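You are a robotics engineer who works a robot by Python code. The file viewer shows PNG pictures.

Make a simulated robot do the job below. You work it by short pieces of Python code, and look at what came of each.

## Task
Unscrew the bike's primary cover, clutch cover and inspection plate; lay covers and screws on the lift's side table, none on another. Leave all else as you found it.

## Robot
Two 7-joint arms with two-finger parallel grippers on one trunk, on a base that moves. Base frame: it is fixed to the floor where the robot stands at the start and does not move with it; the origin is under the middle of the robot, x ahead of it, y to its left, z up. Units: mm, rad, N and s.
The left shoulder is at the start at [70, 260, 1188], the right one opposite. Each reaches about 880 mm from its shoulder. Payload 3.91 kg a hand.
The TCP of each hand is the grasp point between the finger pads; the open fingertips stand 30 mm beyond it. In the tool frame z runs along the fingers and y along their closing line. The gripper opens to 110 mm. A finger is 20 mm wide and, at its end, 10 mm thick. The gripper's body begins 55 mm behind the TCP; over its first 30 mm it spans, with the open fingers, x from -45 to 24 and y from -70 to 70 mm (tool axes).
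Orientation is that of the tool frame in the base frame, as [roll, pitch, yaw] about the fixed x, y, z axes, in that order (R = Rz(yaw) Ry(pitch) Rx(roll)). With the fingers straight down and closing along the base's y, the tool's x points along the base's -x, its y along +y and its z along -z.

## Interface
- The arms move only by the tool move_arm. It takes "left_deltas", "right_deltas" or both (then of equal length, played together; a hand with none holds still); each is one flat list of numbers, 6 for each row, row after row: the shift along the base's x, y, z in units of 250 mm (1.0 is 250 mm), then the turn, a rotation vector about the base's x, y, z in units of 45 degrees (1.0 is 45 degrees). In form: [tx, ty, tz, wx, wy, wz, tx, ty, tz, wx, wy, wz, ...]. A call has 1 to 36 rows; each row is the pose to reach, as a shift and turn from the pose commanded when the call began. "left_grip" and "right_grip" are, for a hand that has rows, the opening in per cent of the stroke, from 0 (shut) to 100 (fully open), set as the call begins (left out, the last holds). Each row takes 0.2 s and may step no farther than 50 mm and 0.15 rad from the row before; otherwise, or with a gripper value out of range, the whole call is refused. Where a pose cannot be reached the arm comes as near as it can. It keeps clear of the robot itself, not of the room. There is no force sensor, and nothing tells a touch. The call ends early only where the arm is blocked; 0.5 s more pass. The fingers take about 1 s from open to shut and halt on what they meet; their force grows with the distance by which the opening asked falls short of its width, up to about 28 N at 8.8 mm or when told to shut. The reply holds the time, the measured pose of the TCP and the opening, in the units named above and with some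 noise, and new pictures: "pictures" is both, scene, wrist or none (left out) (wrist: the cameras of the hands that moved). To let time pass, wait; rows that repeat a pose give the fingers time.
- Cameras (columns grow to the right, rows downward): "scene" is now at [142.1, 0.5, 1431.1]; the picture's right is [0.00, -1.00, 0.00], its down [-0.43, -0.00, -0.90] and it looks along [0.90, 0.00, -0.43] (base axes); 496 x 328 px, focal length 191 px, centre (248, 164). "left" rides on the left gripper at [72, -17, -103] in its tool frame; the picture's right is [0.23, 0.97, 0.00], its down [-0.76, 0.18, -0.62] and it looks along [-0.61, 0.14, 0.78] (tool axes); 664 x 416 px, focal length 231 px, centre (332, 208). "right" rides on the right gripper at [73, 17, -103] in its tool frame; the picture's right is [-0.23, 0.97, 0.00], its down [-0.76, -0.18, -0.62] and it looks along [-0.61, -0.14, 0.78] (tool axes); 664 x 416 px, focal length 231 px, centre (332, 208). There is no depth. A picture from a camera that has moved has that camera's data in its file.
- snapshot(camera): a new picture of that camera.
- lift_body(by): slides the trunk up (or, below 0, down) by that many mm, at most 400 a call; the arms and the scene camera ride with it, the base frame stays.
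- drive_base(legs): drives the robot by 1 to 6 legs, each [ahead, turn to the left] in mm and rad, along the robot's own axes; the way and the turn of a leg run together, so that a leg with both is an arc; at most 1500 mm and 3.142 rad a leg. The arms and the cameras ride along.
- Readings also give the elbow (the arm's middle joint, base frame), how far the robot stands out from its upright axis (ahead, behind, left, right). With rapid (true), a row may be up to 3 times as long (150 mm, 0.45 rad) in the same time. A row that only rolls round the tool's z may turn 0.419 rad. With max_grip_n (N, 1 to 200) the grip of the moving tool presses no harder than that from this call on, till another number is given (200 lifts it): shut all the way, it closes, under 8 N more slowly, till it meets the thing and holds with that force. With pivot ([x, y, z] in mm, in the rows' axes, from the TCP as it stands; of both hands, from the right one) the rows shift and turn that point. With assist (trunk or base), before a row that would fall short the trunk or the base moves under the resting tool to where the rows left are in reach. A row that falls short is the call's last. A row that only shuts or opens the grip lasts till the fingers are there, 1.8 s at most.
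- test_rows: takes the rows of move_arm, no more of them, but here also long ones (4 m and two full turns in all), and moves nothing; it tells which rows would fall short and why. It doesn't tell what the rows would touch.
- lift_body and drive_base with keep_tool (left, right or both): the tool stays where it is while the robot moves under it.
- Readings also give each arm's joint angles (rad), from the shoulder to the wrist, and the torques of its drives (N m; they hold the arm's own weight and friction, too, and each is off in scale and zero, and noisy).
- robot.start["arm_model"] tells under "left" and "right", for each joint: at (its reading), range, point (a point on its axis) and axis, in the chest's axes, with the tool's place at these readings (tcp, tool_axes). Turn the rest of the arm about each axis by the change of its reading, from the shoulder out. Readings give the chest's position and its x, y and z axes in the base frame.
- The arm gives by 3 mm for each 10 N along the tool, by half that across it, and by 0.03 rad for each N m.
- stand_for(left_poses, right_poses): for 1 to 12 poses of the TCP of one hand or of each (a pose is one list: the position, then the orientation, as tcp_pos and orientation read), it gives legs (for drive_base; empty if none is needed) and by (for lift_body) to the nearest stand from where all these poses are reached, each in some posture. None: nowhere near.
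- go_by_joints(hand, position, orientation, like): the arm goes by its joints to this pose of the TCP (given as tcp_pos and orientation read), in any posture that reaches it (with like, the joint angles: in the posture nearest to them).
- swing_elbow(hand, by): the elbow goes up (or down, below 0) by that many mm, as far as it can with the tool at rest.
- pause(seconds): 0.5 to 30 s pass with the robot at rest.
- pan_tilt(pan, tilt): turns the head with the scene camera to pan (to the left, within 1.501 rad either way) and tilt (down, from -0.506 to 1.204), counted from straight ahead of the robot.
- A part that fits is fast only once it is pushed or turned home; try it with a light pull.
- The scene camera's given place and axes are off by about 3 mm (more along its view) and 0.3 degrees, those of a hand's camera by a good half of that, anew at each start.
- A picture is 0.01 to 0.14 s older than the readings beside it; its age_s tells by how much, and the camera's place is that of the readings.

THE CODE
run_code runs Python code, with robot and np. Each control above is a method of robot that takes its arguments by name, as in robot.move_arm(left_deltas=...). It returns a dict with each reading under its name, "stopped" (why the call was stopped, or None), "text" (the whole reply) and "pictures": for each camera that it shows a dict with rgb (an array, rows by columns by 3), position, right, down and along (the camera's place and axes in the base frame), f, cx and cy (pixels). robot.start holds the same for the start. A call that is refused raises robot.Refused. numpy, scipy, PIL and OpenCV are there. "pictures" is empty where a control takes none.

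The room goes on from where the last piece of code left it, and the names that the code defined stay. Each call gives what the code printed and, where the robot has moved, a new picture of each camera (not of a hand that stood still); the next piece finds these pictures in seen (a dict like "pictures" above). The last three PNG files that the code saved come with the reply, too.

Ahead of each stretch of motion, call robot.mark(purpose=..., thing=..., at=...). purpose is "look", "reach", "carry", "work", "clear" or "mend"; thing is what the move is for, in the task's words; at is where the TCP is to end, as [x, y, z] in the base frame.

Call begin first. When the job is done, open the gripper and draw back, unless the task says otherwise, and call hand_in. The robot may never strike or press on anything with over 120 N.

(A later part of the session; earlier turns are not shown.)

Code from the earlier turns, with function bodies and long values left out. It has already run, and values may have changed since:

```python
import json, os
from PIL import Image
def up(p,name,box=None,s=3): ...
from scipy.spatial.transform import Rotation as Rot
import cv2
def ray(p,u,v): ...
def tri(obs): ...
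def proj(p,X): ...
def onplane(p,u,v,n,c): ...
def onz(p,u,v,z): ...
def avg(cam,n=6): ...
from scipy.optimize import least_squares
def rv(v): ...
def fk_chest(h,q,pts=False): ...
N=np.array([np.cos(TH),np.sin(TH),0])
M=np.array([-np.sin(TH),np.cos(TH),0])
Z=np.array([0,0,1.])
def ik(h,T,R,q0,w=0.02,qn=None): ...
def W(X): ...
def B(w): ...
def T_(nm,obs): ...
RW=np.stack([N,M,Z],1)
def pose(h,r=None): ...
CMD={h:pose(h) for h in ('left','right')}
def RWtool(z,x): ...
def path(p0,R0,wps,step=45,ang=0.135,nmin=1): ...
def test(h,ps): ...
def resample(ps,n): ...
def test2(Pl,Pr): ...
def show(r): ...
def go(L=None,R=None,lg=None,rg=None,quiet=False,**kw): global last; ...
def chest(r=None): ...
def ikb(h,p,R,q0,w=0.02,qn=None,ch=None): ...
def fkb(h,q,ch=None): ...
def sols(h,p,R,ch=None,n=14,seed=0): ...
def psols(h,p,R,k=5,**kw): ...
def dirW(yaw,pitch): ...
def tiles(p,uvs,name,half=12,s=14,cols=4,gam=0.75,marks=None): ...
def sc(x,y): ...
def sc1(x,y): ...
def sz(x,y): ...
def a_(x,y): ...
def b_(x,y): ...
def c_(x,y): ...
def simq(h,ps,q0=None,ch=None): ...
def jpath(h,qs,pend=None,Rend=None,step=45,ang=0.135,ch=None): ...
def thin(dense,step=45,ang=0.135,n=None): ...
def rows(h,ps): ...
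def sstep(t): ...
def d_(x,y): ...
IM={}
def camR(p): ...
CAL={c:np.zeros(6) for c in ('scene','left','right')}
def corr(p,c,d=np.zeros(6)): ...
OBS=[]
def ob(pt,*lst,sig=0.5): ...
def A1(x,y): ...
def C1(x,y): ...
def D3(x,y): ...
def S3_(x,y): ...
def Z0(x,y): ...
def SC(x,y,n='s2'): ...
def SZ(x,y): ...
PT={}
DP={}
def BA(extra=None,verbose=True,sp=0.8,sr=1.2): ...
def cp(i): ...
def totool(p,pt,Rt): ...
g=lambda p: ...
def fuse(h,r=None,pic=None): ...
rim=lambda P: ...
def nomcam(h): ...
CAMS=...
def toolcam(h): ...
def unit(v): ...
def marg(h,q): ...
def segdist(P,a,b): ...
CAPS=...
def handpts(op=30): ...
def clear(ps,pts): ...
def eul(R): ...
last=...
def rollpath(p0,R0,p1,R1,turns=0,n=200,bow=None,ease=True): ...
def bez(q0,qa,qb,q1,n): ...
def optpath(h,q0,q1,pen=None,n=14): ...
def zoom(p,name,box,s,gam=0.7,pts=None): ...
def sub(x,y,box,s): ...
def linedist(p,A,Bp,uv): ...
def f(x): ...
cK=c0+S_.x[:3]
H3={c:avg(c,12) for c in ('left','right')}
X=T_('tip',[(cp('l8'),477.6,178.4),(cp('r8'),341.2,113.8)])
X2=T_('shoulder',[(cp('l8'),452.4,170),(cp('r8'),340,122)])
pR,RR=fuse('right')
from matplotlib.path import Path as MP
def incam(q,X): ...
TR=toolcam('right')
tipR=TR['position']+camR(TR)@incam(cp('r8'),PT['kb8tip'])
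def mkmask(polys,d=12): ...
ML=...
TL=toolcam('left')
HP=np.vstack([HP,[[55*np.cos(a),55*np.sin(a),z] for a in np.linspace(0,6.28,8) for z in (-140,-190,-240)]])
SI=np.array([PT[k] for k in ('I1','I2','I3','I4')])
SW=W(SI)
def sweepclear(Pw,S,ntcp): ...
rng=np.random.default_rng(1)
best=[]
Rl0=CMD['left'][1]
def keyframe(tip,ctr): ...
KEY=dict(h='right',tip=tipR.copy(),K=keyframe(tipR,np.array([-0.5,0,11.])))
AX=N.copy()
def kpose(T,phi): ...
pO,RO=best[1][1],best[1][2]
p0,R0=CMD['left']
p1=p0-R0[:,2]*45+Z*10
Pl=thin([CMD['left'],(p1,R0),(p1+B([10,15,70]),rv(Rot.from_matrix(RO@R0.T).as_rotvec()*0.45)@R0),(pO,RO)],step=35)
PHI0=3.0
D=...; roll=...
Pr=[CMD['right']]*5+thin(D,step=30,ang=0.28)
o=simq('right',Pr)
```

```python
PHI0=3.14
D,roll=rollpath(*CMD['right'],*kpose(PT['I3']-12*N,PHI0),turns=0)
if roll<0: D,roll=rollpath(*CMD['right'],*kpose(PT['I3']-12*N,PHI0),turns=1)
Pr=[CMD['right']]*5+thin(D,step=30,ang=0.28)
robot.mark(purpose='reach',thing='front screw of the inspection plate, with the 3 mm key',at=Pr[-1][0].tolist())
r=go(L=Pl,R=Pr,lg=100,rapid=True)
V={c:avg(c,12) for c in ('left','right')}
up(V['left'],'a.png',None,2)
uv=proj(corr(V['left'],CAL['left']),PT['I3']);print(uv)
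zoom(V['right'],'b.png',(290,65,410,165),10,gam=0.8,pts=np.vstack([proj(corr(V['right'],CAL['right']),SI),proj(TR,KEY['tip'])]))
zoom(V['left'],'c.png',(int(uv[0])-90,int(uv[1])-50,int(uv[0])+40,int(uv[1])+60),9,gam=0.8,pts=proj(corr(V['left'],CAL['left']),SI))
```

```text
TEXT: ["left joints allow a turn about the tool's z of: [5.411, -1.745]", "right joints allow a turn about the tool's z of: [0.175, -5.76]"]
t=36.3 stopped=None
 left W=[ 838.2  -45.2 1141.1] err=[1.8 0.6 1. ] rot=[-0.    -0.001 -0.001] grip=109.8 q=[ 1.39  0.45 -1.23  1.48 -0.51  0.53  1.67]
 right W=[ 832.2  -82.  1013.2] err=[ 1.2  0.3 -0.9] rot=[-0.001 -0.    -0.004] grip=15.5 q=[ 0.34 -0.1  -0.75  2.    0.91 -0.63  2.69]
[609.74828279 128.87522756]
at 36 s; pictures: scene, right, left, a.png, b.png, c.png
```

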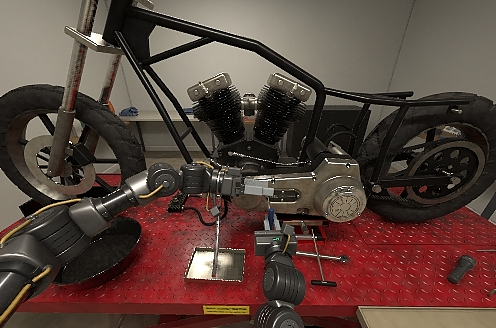

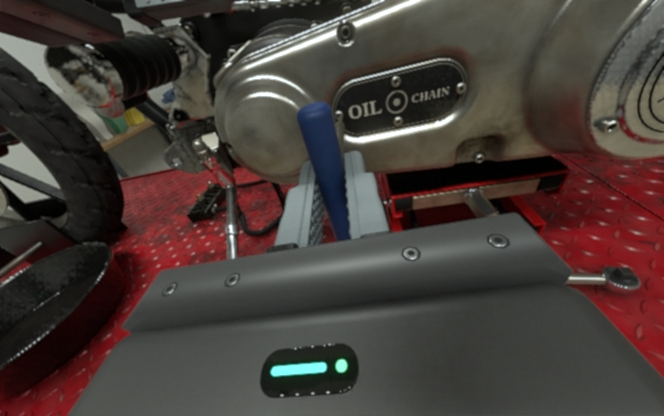

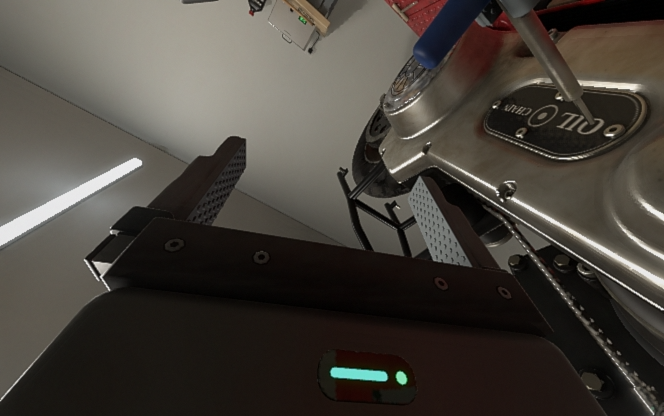

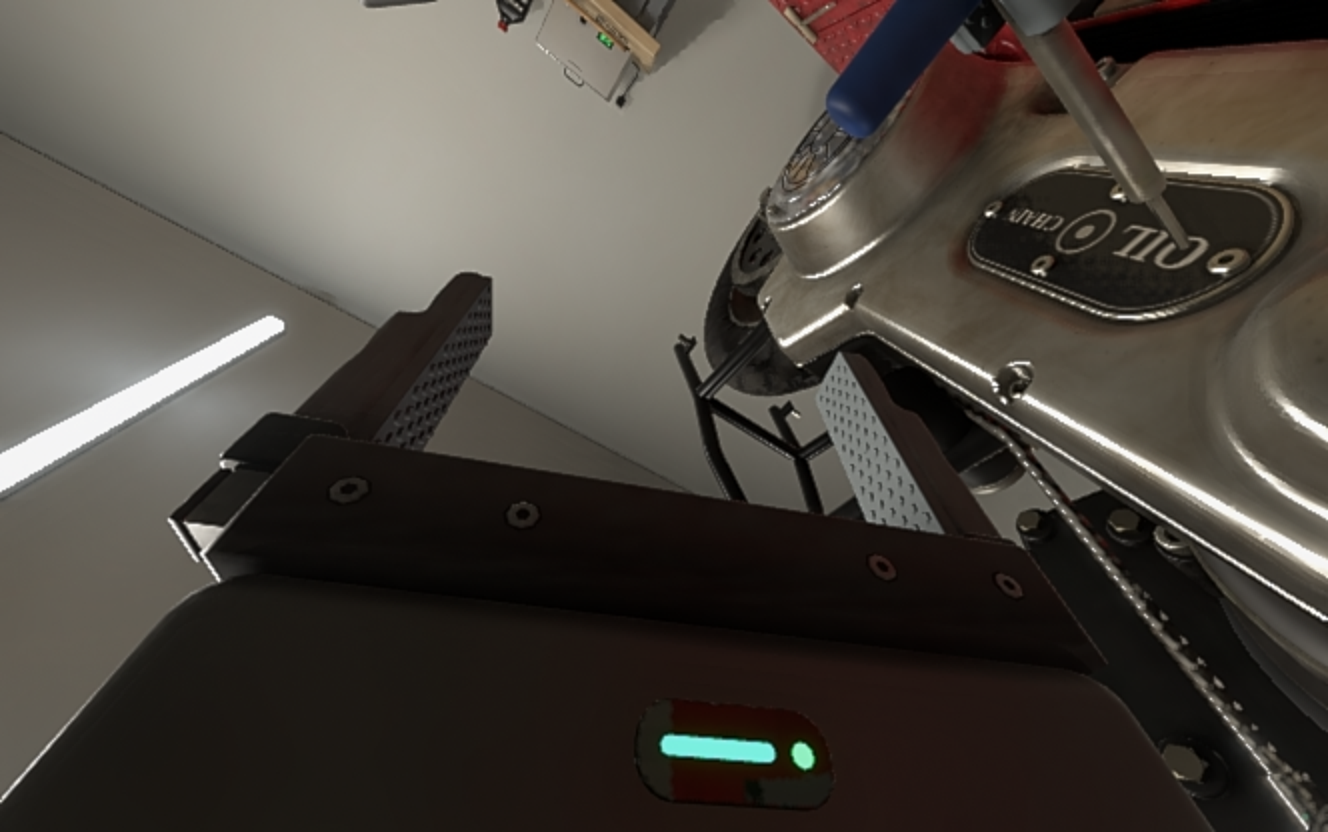

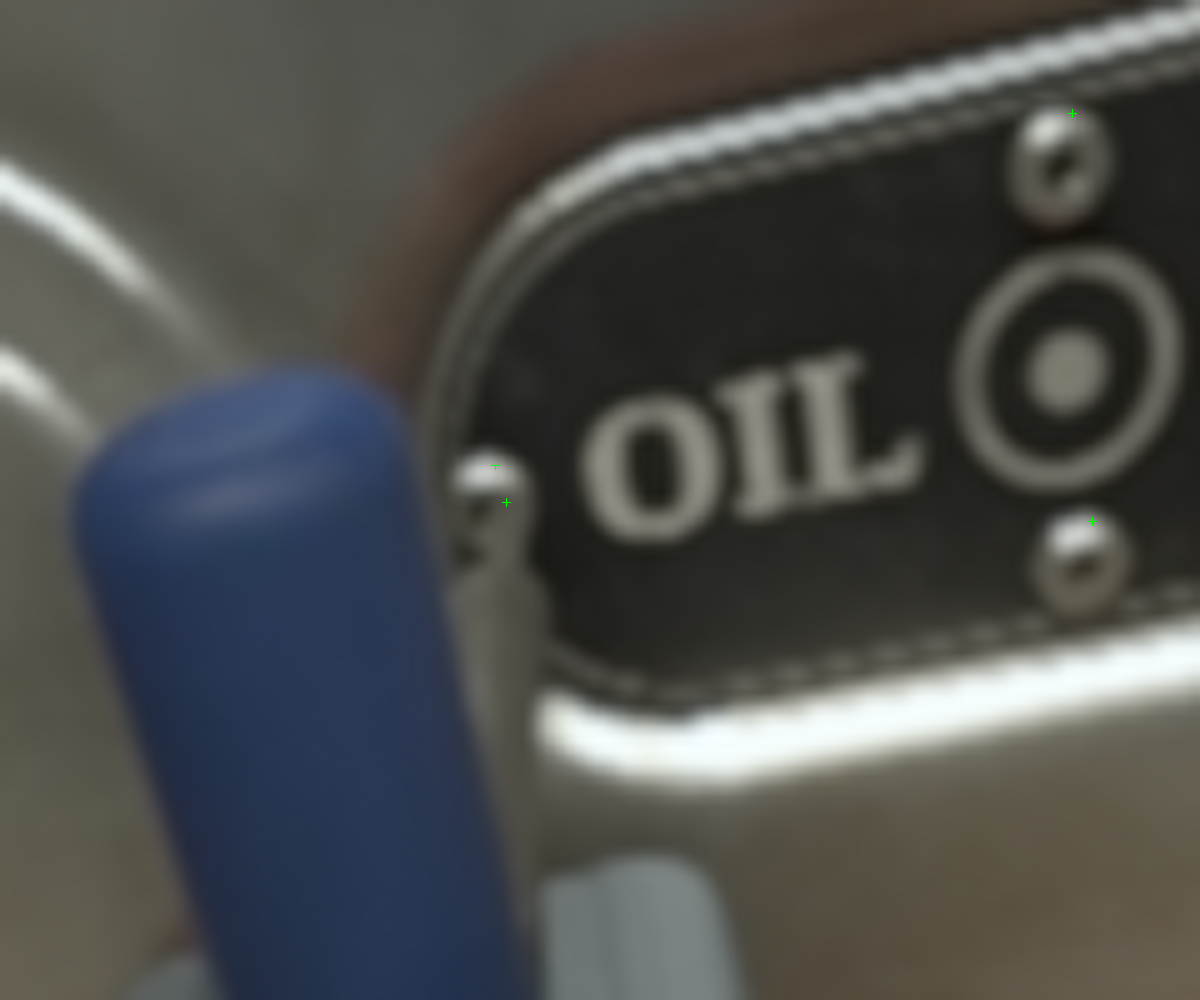

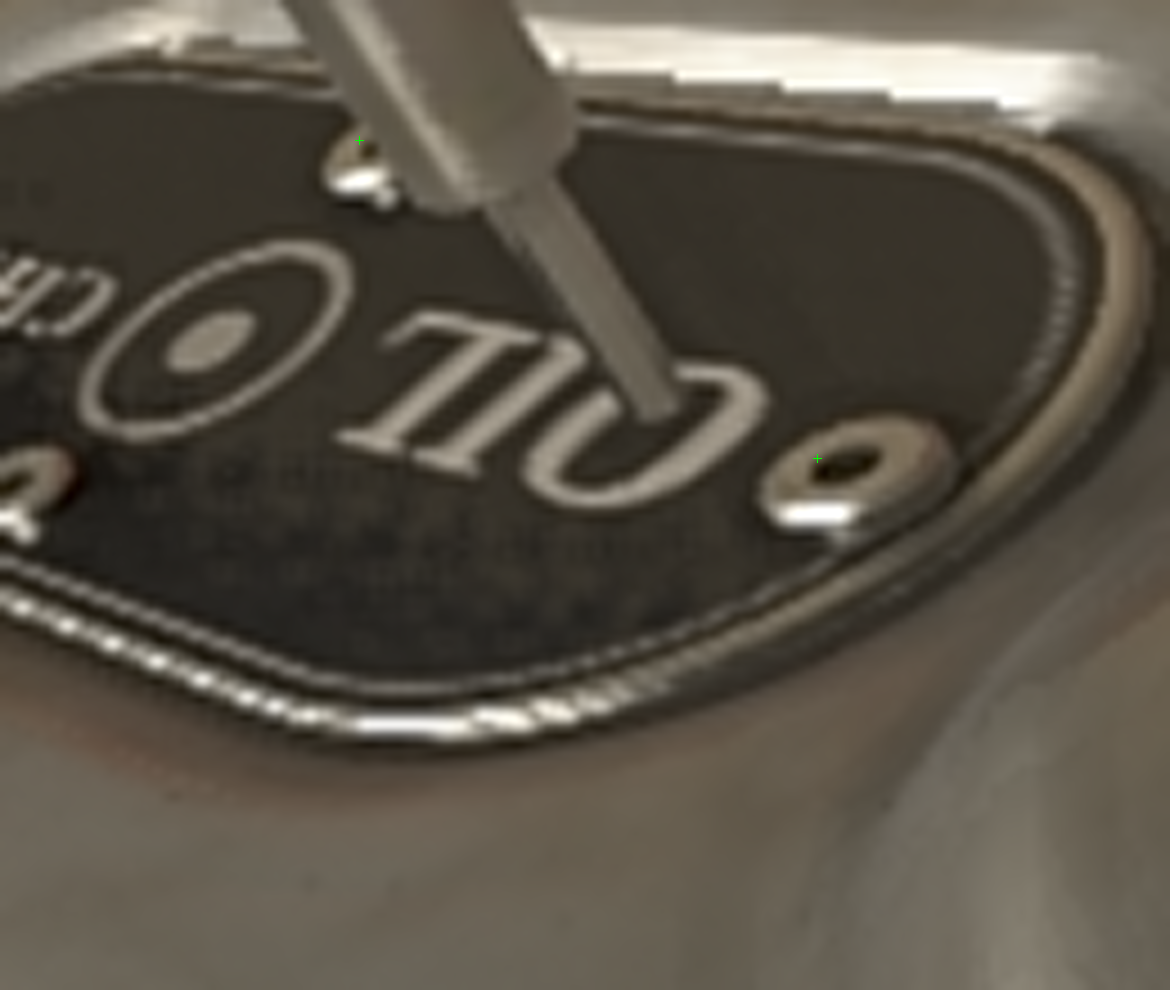

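```python
from scipy import ndimage as ndi
def gray(p): return np.asarray(p['rgb'],np.float32).mean(2)
def refine(p,u,v,rad=1.5,sig=1.0,dark=True,clip=None):
    G=gray(p);s_=8;h=8
    A=np.array([[1/s_,0,u-h-0.5],[0,1/s_,v-h-0.5]])
    t=cv2.warpAffine(G,A,(2*h*s_+1,2*h*s_+1),flags=cv2.INTER_CUBIC|cv2.WARP_INVERSE_MAP)
    yy,xx=(np.mgrid[:2*h*s_+1,:2*h*s_+1]-h*s_)/s_;rr=np.hypot(xx,yy)
    if dark:
        t=np.minimum(t,np.percentile(t[(rr>1.8*sig)&(rr<3.3*sig)],50))
    F=ndi.gaussian_filter(t,sig*s_)-ndi.gaussian_filter(t,2*sig*s_)
    if not dark: F=-F
    F[rr>rad]=1e9;i=np.unravel_index(np.argmin(F),F.shape)
    return (u+xx[i],v+yy[i])
IM['l9']=('left',V['left']);IM['r9']=('right',V['right'])
gl=dict(I3=(612.9,129.6),I4=(520,132),I1=(495.3,104.2),P4=(508,190.5),P1=(552.8,33.3))
gr=dict(I4=(396,81.3),I2=(398,121.2),I1=(461.5,87.5),P4=(346,32),P1=(479,157),C1=(611,124))
gl={k:refine(V['left'],*v) for k,v in gl.items()};gr={k:refine(V['right'],*v) for k,v in gr.items()}
gl['dot']=refine(V['left'],542.3,116.1,sig=2,dark=False);gr['dot']=refine(V['right'],396.8,102.2,sig=2,dark=False)
gl['tip']=(592.3,123.9)
tiles(V['left'],list(gl.values()),'a.png',half=10,s=15);tiles(V['right'],list(gr.values()),'b.png',half=10,s=15)
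dots={n_:refine(IM[n_][1],*g_,sig=1.5,dark=False) for n_,g_ in dict(l2=(313,162.6),r6=(237.4,151.2),l6=(407,226.7),r8=(233.4,154.5)).items()};print(dots)
```

```text
{'l2': (np.float64(313.25), np.float64(162.725)), 'r6': (np.float64(237.525), np.float64(151.45)), 'l6': (np.float64(406.75), np.float64(226.575)), 'r8': (np.float64(233.775), np.float64(155.125))}
at 36 s; pictures: a.png, b.png
```

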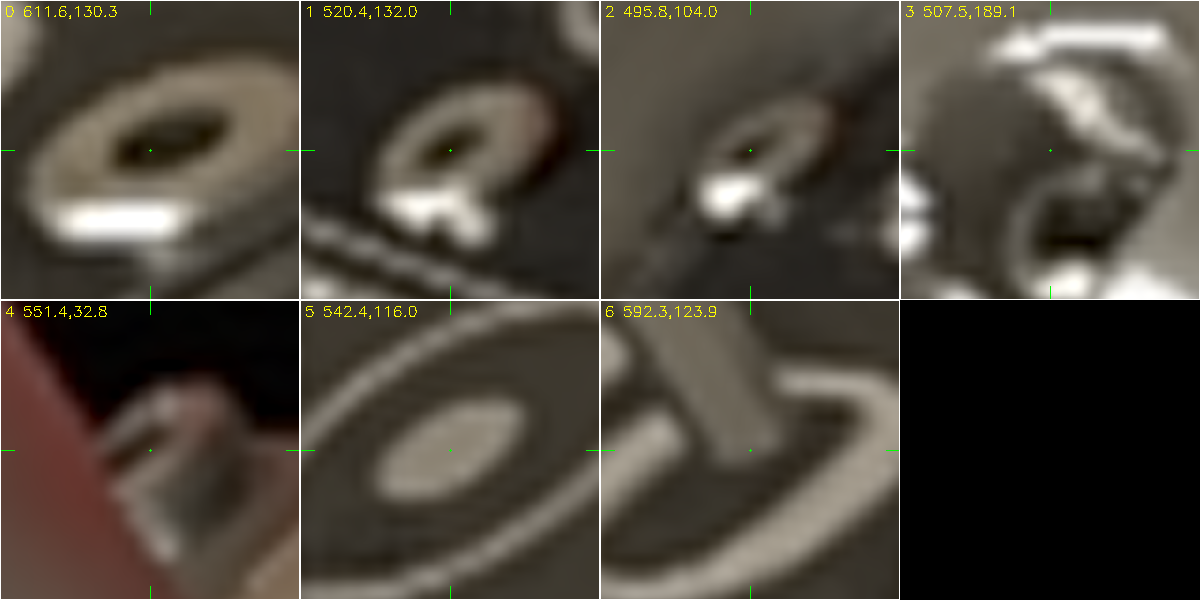

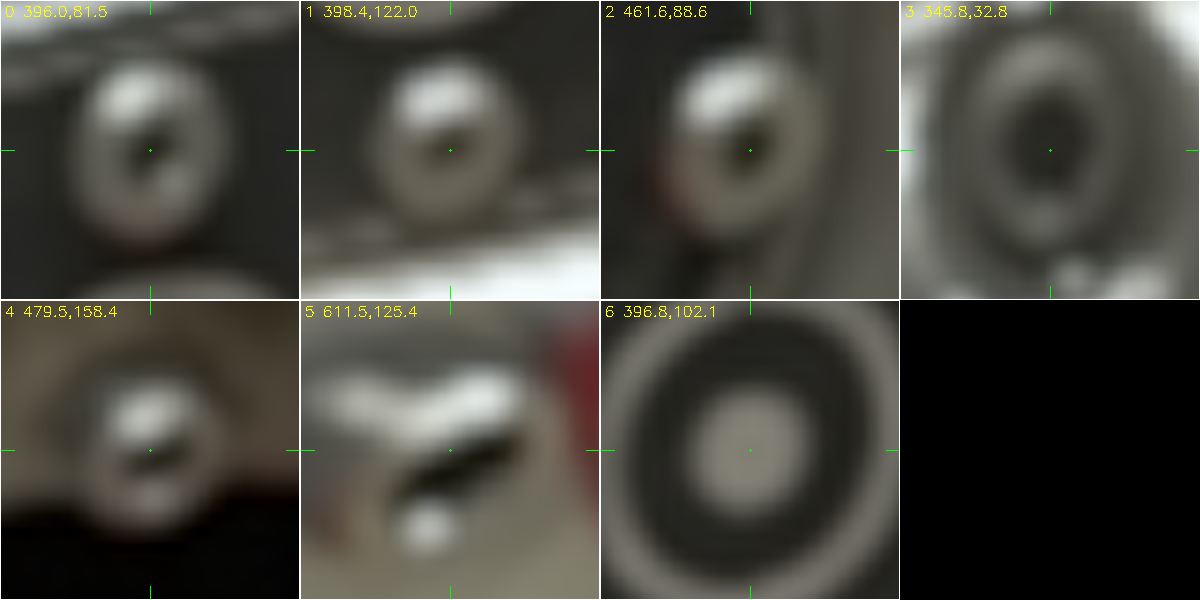

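```python
for k,v in dict(I3=(612.9,129.7),I4=(520.5,131.7),I1=(495.8,103.8),P4=(509.2,194.7),dot=(542.4,116.0)).items(): ob(k,('l9',*v),sig=0.3)
ob('P1',('l9',550.2,32.7),sig=0.7)
for k,v in dict(I4=(395.9,81.4),I2=(398.3,121.5),I1=(461.4,88.3),P4=(345.7,32.2),P1=(479.7,158.3),C1=(611.7,125.8),dot=(396.7,102.2)).items(): ob(k,('r9',*v),sig=0.3)
for n_,v in dots.items(): ob('dot',(n_,*v),sig=0.25)
OBS[:]=[o for o in OBS if not(o[0]=='P5' and o[1]=='r6')]
ob('P5',('l9',427.5,147.5),sig=1.5)
BA(rim,verbose=False)
print({k:v.round(2) for k,v in CAL.items()},DP['r9'].round(1),DP['l9'].round(1))
for k in ('I1','I2','I3','I4','dot','P1','P2','P3','P4','P5','C1','C2','C3'): print(k,W(PT[k]).round(1),np.round([np.linalg.norm(proj(cp(x[1]),PT[k])-x[2:4]) for x in OBS if x[0]==k],1))
def relcam(q,ref):
    return totool(q,ref['position'],camR(ref))
o=[(relcam(cp('l8'),cp('r8')),477.6,178.4),(relcam(cp('l9'),cp('r9')),592.4,123.6),(relcam(cp('r8'),cp('r8')),341.2,113.8)]
tc,e=tri(o);print(tc,e); print(tri(o[:2]),tri(o[1:]))
q=cp('r9');Tw=q['position']+camR(q)@tc;print('tip',W(Tw),'rel I3',W(Tw-PT['I3']))
TR=toolcam('right');print('tool',TR['position']+camR(TR)@tc,KEY['tip'])
```

```text
{'scene': array([-0.42, -1.61, -2.16,  4.44,  0.09,  2.38]), 'left': array([-0.6 , -0.47,  0.72,  0.93, -2.36,  1.47]), 'right': array([-0.94, -0.49,  0.59, -1.85, -3.94,  3.35])} [ 0.2 -1.7 -0.2  0.7 -0.1 -0. ] [-0.1 -0.8  0.1  0.1 -0.2 -0.5]
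I1 [ 976.6 -199.6 1012.3] [0.1 0.2 1.1 0.  0.1 0.2]
I2 [ 976.9 -140.5  993.5] [0.  0.5 0.2 0.1 0.1 0.1 0. ]
I3 [ 976.1  -81.6 1012.4] [0.4 0.7 0.3 0.1 0.1 0.  0.1]
I4 [ 976.7 -140.4 1031.3] [0.1 0.4 0.2 0.1 0.1 0.1 0.3 0.4]
dot [ 980.  -140.5 1012.1] [0.2 0.2 0.2 0.2 0.1 0. ]
P1 [ 985.1 -231.6  926.5] [0.1 0.2 0.4 0.1 0.  0.2 0.1]
P2 [984.6 -79.7 937. ] [0.1 0.4 0.2 0.  0.3]
P3 [ 985.1   52.6 1004.2] [0.3 0.3 0.2 0.5 0.9]
P4 [ 984.4 -101.7 1078.2] [1.  0.6 0.8 0.2 0.2]
P5 [ 981.3 -247.3 1088. ] [0.6 0.8 1.8]
C1 [ 921.3 -292.5  976.1] [0.5 0.9 1.  0.2 0.1 0.1]
C2 [ 921.6 -408.9  975.6] [0.1 0.6 0.2]
C3 [ 920.3 -349.6 1075.9] [0.1 0.1 0.4]
[  9.26433938 -91.19227423 227.00875764] [array([ 0.8, -1.9]), array([1.7, 0. ]), array([0.2, 1.2])]
(array([  9.60250418, -90.52741276, 227.11062188]), [array([ 0.7, -1.2]), array([ 2.2, -1.2])]) (array([  8.98431072, -91.39971235, 225.58744136]), [array([-0.6,  0.6]), array([0. , 0.4])])
tip [ 965.12184192  -85.21326834 1016.26634824] rel I3 [-10.97907028  -3.66041599   3.89286177]
tool [  1.72526074   7.54790832 131.86401888] [5.54799649e-02 5.93856754e+00 1.33363296e+02]
at 36 s; pictures: none, as the robot has not moved
```

```python
tc=tri(o[1:])[0];Tw=q['position']+camR(q)@tc;d=Tw-PT['I3'];print(W(d))
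KEY['tip']=TR['position']+camR(TR)@tc;KEY['K']=keyframe(KEY['tip'],np.array([0.3,0,10.]));KEY['tc']=tc
Tcmd=CMD['right'][0]+CMD['right'][1]@KEY['tip']
Tin=Tcmd-d     # commanded tip position that puts the tip at the socket's mouth
print('cmd offset',W(Tin-PT['I3']))
r=go(R=path(*CMD['right'],[kpose(Tin-3*N,PHI0)],nmin=2))
V={c:avg(c,12) for c in ('left','right')}
zoom(V['right'],'b.png',(315,90,375,140),14,gam=0.8)
zoom(V['left'],'c.png',(570,90,640,150),14,gam=0.8)
```

```text
[-11.95414251  -3.67461188   4.98401678]
cmd offset [-2.05568688  1.71731721 -1.04743602]
TEXT: ["right joints allow a turn about the tool's z of: [0.175, -5.934]"]
t=37.1 stopped=None
 left W=[ 838.3  -44.8 1141. ] err=[1.9 1.  0.9] rot=[-0.    -0.001 -0.001] grip=109.8 q=[ 1.39  0.45 -1.23  1.48 -0.51  0.53  1.67]
 right W=[ 841.9  -81.4 1010.3] err=[ 1.9 -0.9 -0.9] rot=[-0.001 -0.     0.003] grip=15.5 q=[ 0.35 -0.09 -0.74  1.97  0.88 -0.66  2.73]
at 37 s; pictures: scene, right, b.png, c.png
```

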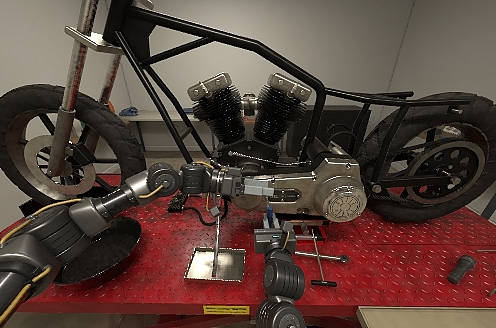

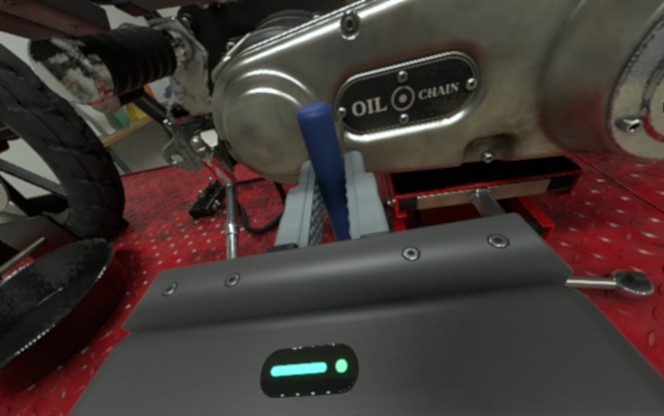

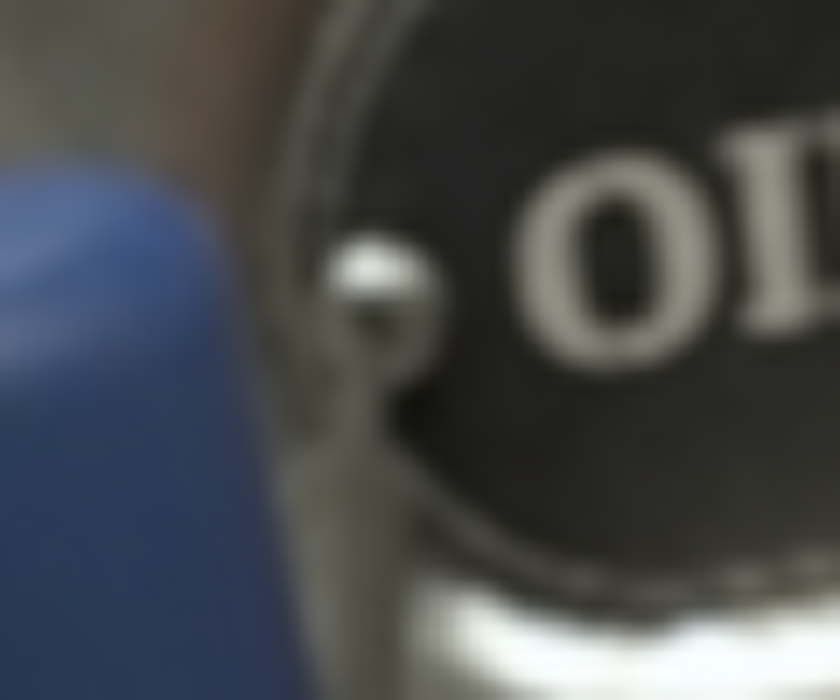

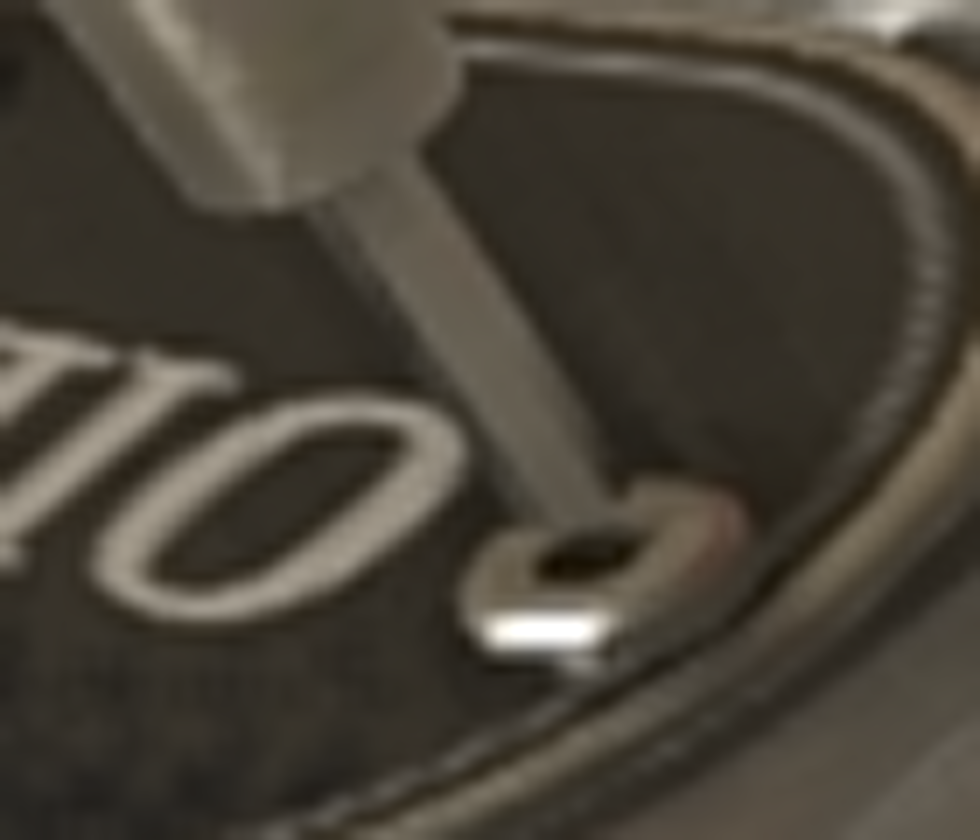

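```python
def register(cam,p,obs,sp=1.2,sr=1.5):
    """pose of one picture from known points {name:(u,v)}"""
    X=np.array([PT[k] for k in obs]);U=np.array(list(obs.values()))
    f=lambda d:np.r_[((proj(corr(p,CAL[cam],d),X)-U)/0.3).ravel(),d/np.array([sp]*3+[sr]*3)]
    S=least_squares(f,np.zeros(6),loss='soft_l1');return corr(p,CAL[cam],S.x)
qr_=corr(V['right'],CAL['right']);ql_=corr(V['left'],CAL['left'])
dr=refine(V['right'],*proj(qr_,PT['dot']),rad=4,sig=2,dark=False);sh=np.array(dr)-proj(qr_,PT['dot'])
oR={k:refine(V['right'],*(proj(qr_,PT[k])+sh),rad=1) for k in ('I1','I2','I4','P4')};oR['dot']=dr
qr_=register('right',V['right'],oR);print(proj(qr_,PT['I3']))
ql_=register('left',V['left'],dict(I3=(611.9,130.0),dot=refine(V['left'],542,116,rad=3,sig=2,dark=False)))
for vv in (113.5,114.5,115.5):
    X,e=tri([(ql_,611.3,126.8),(qr_,340.7,vv)]);print(W(X-PT['I3']).round(2),e)
```

```text
[341.86263703 113.30480646]
[-3.68  0.91  0.57] [array([-1. ,  0.9]), array([0. , 0.7])]
[-3.86  1.01  0.17] [array([-0.3,  0.3]), array([0. , 0.2])]
[-4.05  1.11 -0.23] [array([ 0.4, -0.4]), array([-0. , -0.3])]
at 37 s; pictures: none, as the robot has not moved
```

```python
Tin=Tin+B([0.9,-0.9,-0.1])
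robot.mark(purpose='work',thing='unscrew the front screw of the inspection plate',at=kpose(Tin+3.5*N,PHI0)[0].tolist())
r=go(R=[kpose(Tin+d_*N,PHI0) for d_ in (-2,0,2,3.5)])
def peek(lbox=(570,90,640,150),rbox=(315,90,375,140),name='a.png',n=8):
    global V
    V={c:avg(c,n) for c in ('left','right')}
    zoom(V['left'],'_l.png',lbox,700//(lbox[3]-lbox[1]),gam=0.8);zoom(V['right'],'_r.png',rbox,500//(rbox[3]-rbox[1]),gam=0.8)
    a,b=Image.open('_l.png'),Image.open('_r.png');im=Image.new('RGB',(a.width+b.width,max(a.height,b.height)));im.paste(a,(0,0));im.paste(b,(a.width,0));im.save(name)
    os.remove('_l.png');os.remove('_r.png')
peek();print(r['right_joint torques'])
```

```text
TEXT: ["right joints allow a turn about the tool's z of: [0.175, -5.934]"]
t=38.1 stopped=None
 left W=[ 836.6  -44.6 1140.9] err=[0.2 1.2 0.8] rot=[-0.001 -0.003  0.002] grip=109.8 q=[ 1.39  0.45 -1.23  1.48 -0.51  0.53  1.67]
 right W=[ 846.7  -81.1 1011.4] err=[-0.6  0.3  0.3] rot=[-0.002  0.005 -0.002] grip=15.5 q=[ 0.36 -0.09 -0.73  1.96  0.87 -0.67  2.74]
[12.26, -7.33, 0.5, 5.52, -1.19, 1.06, 0.23]
at 38 s; pictures: scene, right, a.png
```

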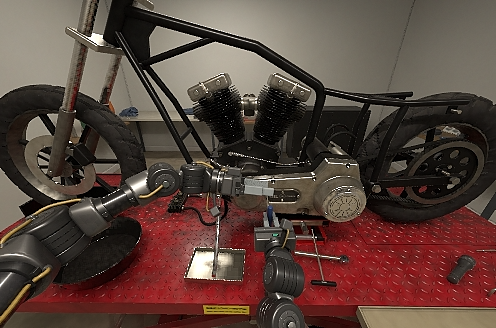

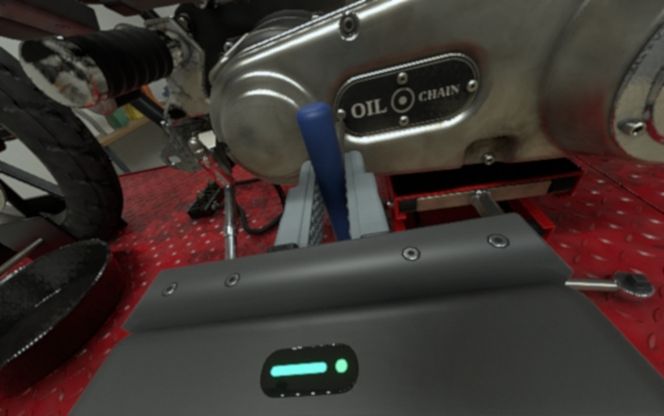

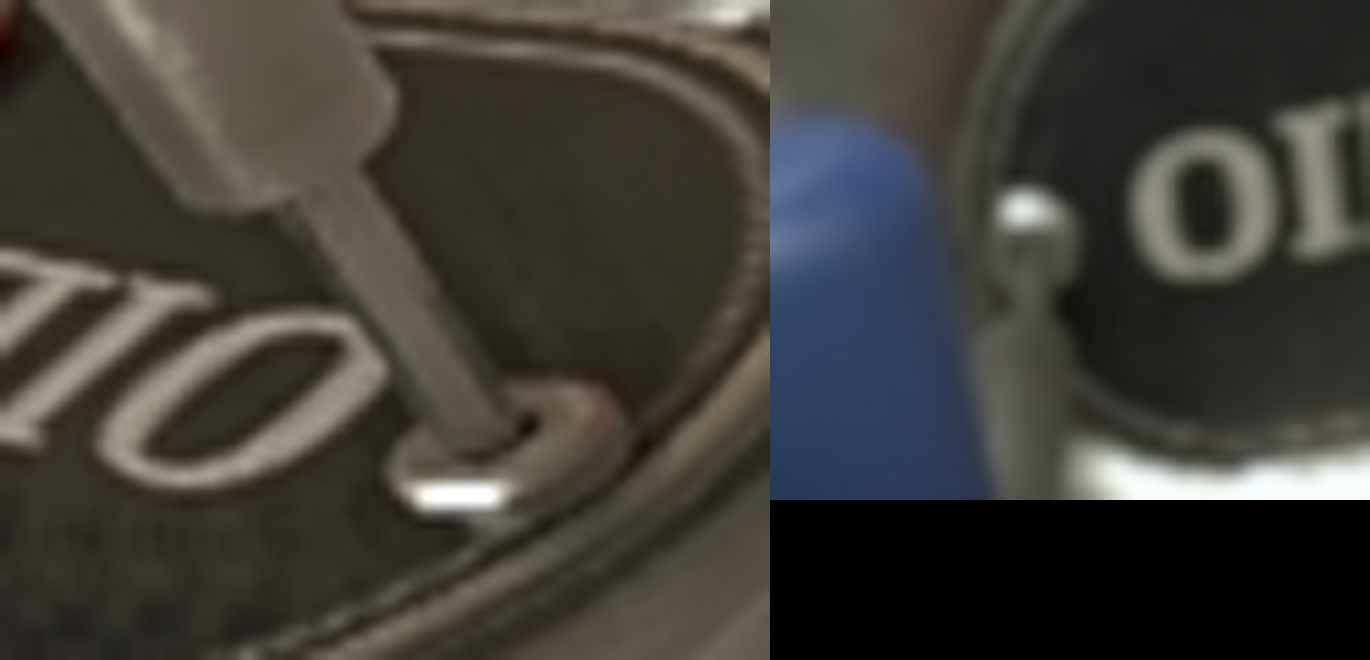

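```python
def turn(T,a,b,step=0.14,adv=0):
    n=int(np.ceil(abs(b-a)/step));return [kpose(T+AX*adv*i/n,a+(b-a)*i/n) for i in range(1,n+1)]
phi=PHI0-1.22
r=go(R=turn(Tin+3.5*N,PHI0,phi))
peek();print(r['right_joint torques'])
```

```text
TEXT: ["right joints allow a turn about the tool's z of: [1.047, -4.538]"]
t=40.3 stopped=None
 left W=[ 836.7  -44.8 1140.9] err=[0.4 1.  0.8] rot=[-0.    -0.003 -0.   ] grip=109.8 q=[ 1.39  0.45 -1.23  1.48 -0.51  0.53  1.67]
 right W=[ 846.6  -80.5 1013.3] err=[-0.7  0.5  1.5] rot=[0.002 0.007 0.001] grip=15.5 q=[ 0.47 -0.06 -0.88  1.93  1.15 -0.73  1.47]
[14.01, -6.82, 1.38, 4.7, -1.69, 1.28, 0.26]
at 40 s; pictures: scene, right, a.png
```

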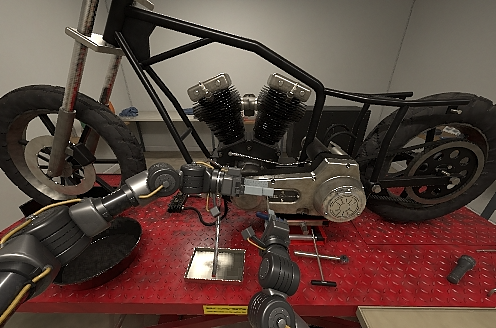

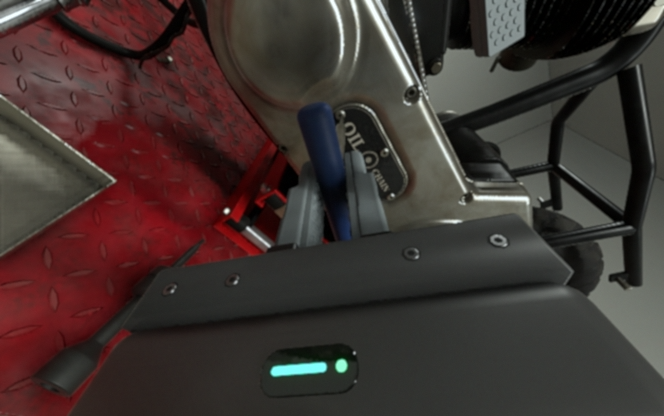

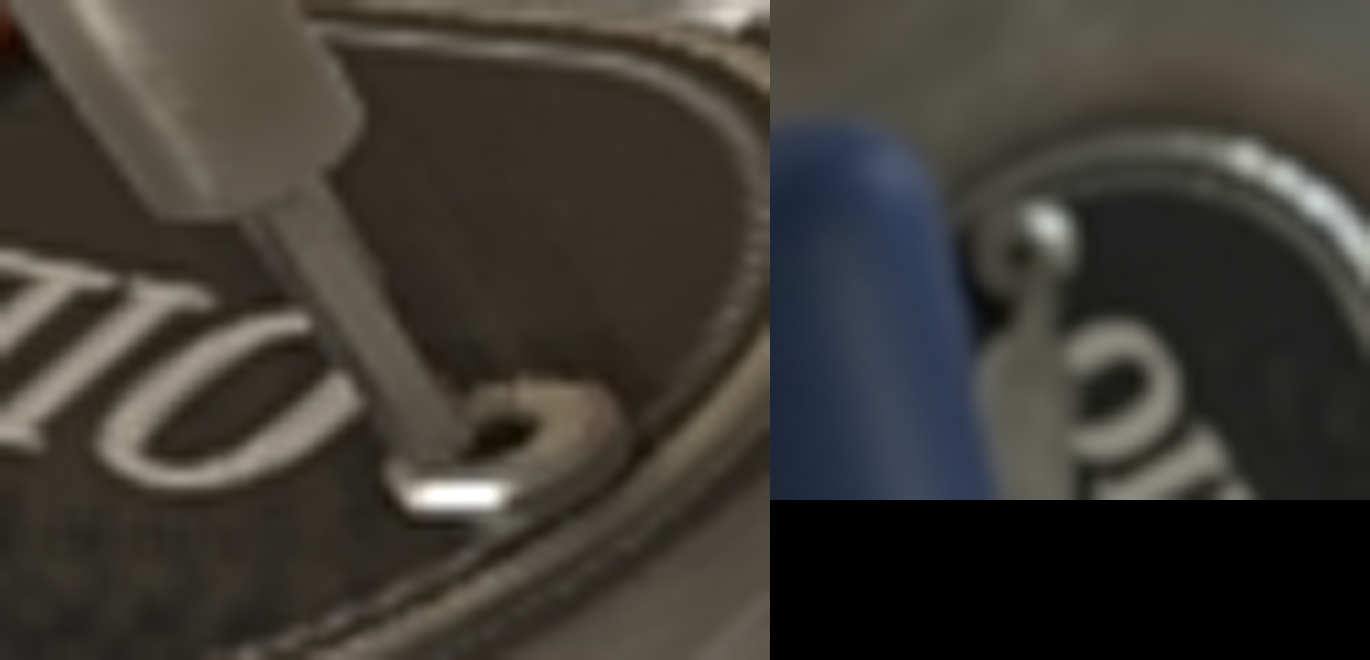

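```python
def regL(p):
    q=corr(p,CAL['left']);d=refine(p,*proj(q,PT['dot']),rad=5,sig=2,dark=False)
    return register('left',p,dict(dot=d)),d
qc,_=regL(V['left'])
print('pressed: tip on the head',W(onplane(qc,609.3,130.7,N,PT['I3']@N)-onplane(qc,615,129.7,N,PT['I3']@N)).round(2),proj(qc,PT['I3']))
robot.mark(purpose='mend',thing='seat the key in the front screw of the inspection plate',at=kpose(Tin-2*N,phi)[0].tolist())
r=go(R=[kpose(Tin-2.5*N,phi)]*2)
peek(n=14);print(r['right_joint torques'])
def regR(p,names=('I1','I2','I4'),rad=5):
    q=corr(p,CAL['right']);d=refine(p,*proj(q,PT['dot']),rad=rad,sig=2,dark=False);sh=np.array(d)-proj(q,PT['dot'])
    o={k:refine(p,*(proj(q,PT[k])+sh),rad=1) for k in names};o['dot']=d
    return register('right',p,o),o
qr_,o=regR(V['right'],('I1','I4','P4'));tiles(V['right'],list(o.values()),'b.png',half=8,s=12)
Tw=qr_['position']+camR(qr_)@KEY['tc'];print('tip by right cam',W(Tw-PT['I3']).round(2))
ql_,_=regL(V['left']);print('predicted in left',(proj(ql_,Tw)-(570,90))*11,'socket',(proj(ql_,PT['I3'])-(570,90))*11)
```

```text
pressed: tip on the head [-0.   -2.12  1.4 ] [615.42044825 129.74177427]
TEXT: ["right joints allow a turn about the tool's z of: [1.047, -4.538]"]
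t=41.1 stopped=None
 left W=[ 837.5  -46.2 1140.1] err=[ 1.1 -0.4  0. ] rot=[-0.001 -0.002 -0.   ] grip=109.8 q=[ 1.39  0.45 -1.23  1.48 -0.51  0.53  1.67]
 right W=[ 841.2  -80.8 1011.7] err=[-0.2  0.2 -0.1] rot=[0.001 0.001 0.004] grip=15.5 q=[ 0.46 -0.06 -0.88  1.94  1.16 -0.72  1.46]
[11.66, -7.57, 0.33, 5.3, -1.16, 0.86, 0.24]
tip by right cam [-2.21  0.59  1.67]
predicted in left [441.76898511 438.10426265] socket [475.61721365 433.75651177]
at 41 s; pictures: scene, right, a.png, b.png
```

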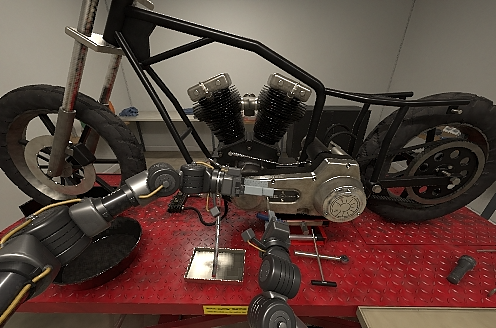

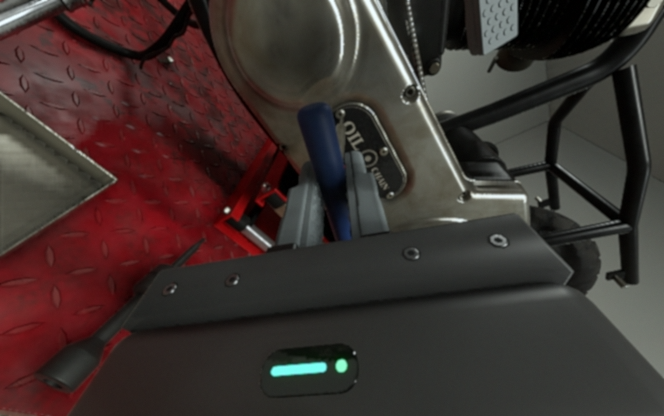

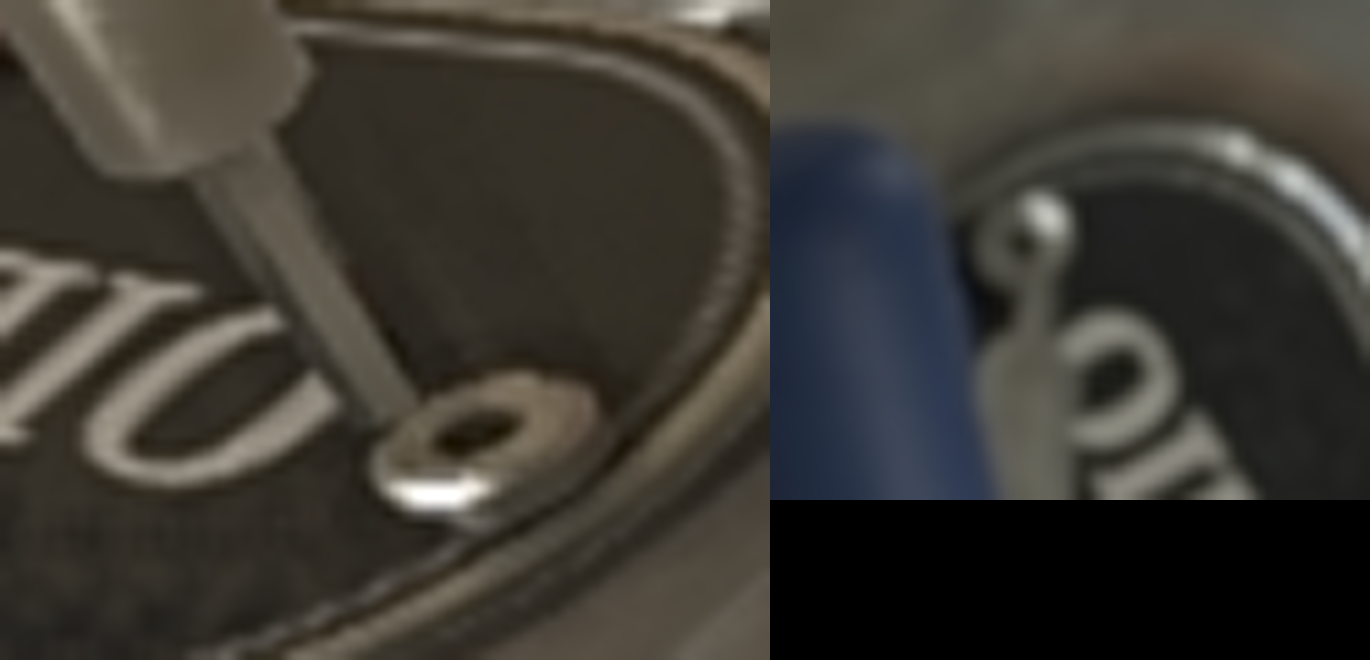

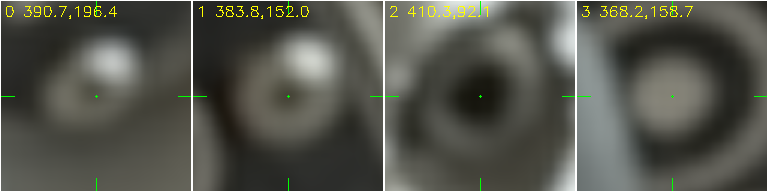

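```python
for uv_ in ((342,116),(342,115),(341.5,115.5)):
    X,e=tri([(ql_,605.9,127.7),(qr_,*uv_)]);print(W(X-PT['I3']).round(2),e,incam(qr_,X).round(1),KEY['tc'].round(1))
def rect(p,q,X,half=7,s_=40,gam=0.8):
    """view of the plane through X normal to N, as seen from the robot"""
    g_=(np.arange(2*half*s_)-half*s_+0.5)/s_;yy,zz=np.meshgrid(-g_,-g_)
    uv=proj(q,X+yy[...,None]*M+zz[...,None]*Z)-0.5
    t=cv2.remap(np.asarray(p['rgb'],np.float32),uv[...,0].astype(np.float32),uv[...,1].astype(np.float32),cv2.INTER_LANCZOS4)
    return (255*(np.clip(t,0,255)/255)**gam).astype(np.uint8)
Lm=avg('left',40)
Image.fromarray(np.hstack([rect(Lm,ql_,PT['I3']),rect(IM['l9'][1],cp('l9'),PT['I3'])])).save('a.png')
zoom(V['right'],'b.png',(325,100,357,135),24,gam=0.8)
```

```text
[-4.77 -0.58  2.04] [array([ 0.2, -0.1]), array([ 0.1, -0. ])] [  9.8 -89.1 224.1] [  9.  -91.4 225.6]
[-6.26  0.65  2.78] [array([ 0.1, -0. ]), array([ 0., -0.])] [  9.6 -89.2 222. ] [  9.  -91.4 225.6]
[-5.67  0.25  2.25] [array([ 0.6, -0.3]), array([ 0.3, -0.1])] [  9.5 -89.2 222.9] [  9.  -91.4 225.6]
at 41 s; pictures: a.png, b.png
```

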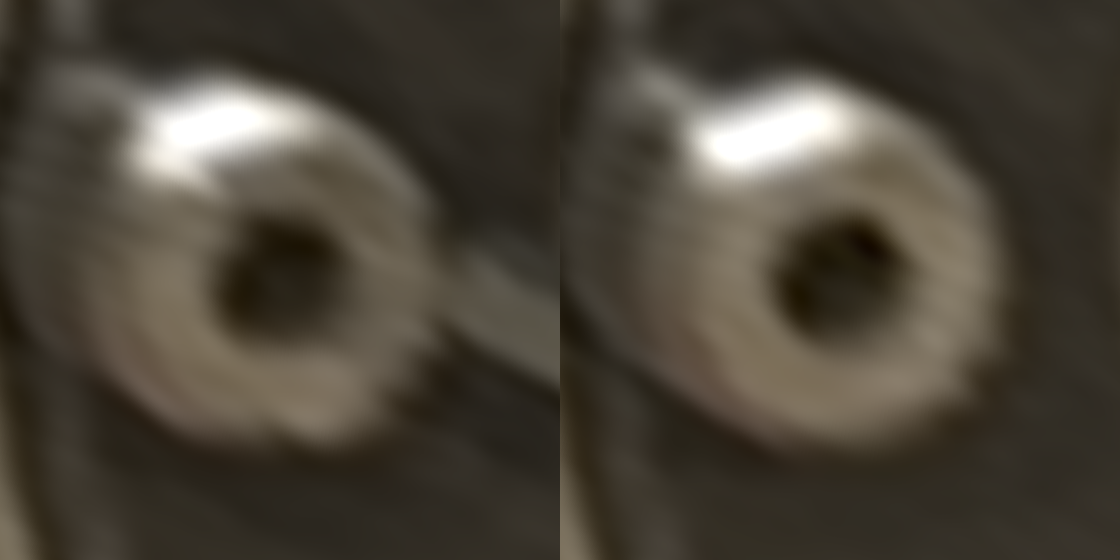

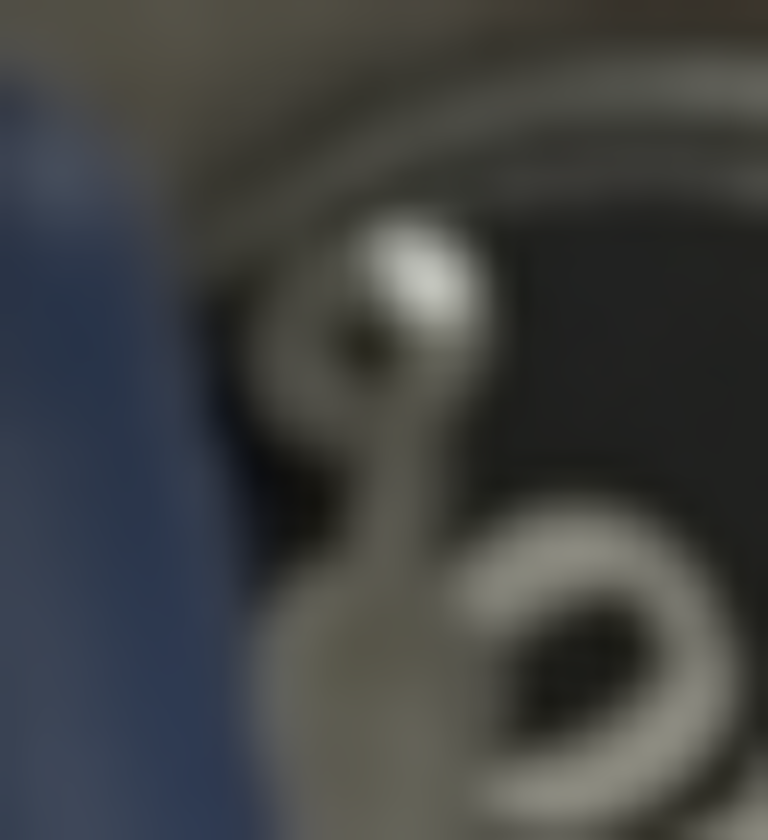

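```python
# free-running tip minus commanded tip (W axes), for the current KEY['tip']
meas=[(3.14,np.array([0,0,0.])),(phi,np.array([-1.5,-0.3,1.85]))]
A_=[];b_=[]
for ph,e in meas:
    R=kpose(Tin,ph)[1];Rw=RW.T@R@KEY['K']
    A_.append(np.c_[Rw[1:,:2],np.eye(2)]);b_.append(e[1:])
x=np.linalg.solve(np.vstack(A_),np.concatenate(b_));print(x)
KEY['tip']=KEY['tip']+KEY['K']@[x[0],x[1],0];Tin=Tin-B([0,x[2],x[3]]);print(KEY['tip'],W(Tin-PT['I3']))
ph2=2.62
r=go(R=turn(Tin-2.5*N,phi,ph2));phi=ph2
peek(n=14)
qr_,o=regR(V['right'],('I1','I2','I4','P4'));ql_,_=regL(V['left'])
print('socket left',(proj(ql_,PT['I3'])-(570,90))*11,'right',(proj(qr_,PT['I3'])-(325,100))*24)
zoom(V['right'],'b.png',(325,100,357,135),24,gam=0.8)
```

```text
[-1.14148468  1.17165615  1.17347265  1.13961719]
[  1.66927796   8.69003689 130.83357526] [-1.15568688 -0.35615544 -2.2870532 ]
TEXT: ["right joints allow a turn about the tool's z of: [0.698, -5.236]"]
t=42.5 stopped=None
 left W=[ 837.8  -46.3 1139.8] err=[ 1.4 -0.4 -0.3] rot=[-0.001 -0.002 -0.   ] grip=109.8 q=[ 1.39  0.45 -1.23  1.48 -0.51  0.53  1.67]
 right W=[ 843.5  -80.2 1011. ] err=[2.2 0.7 0.3] rot=[-0.002  0.    -0.   ] grip=15.5 q=[ 0.41 -0.06 -0.81  1.96  1.01 -0.7   2.19]
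socket left [472.72964679 437.16606304] right [379.09533518 373.87426106]
at 43 s; pictures: scene, right, a.png, b.png
```

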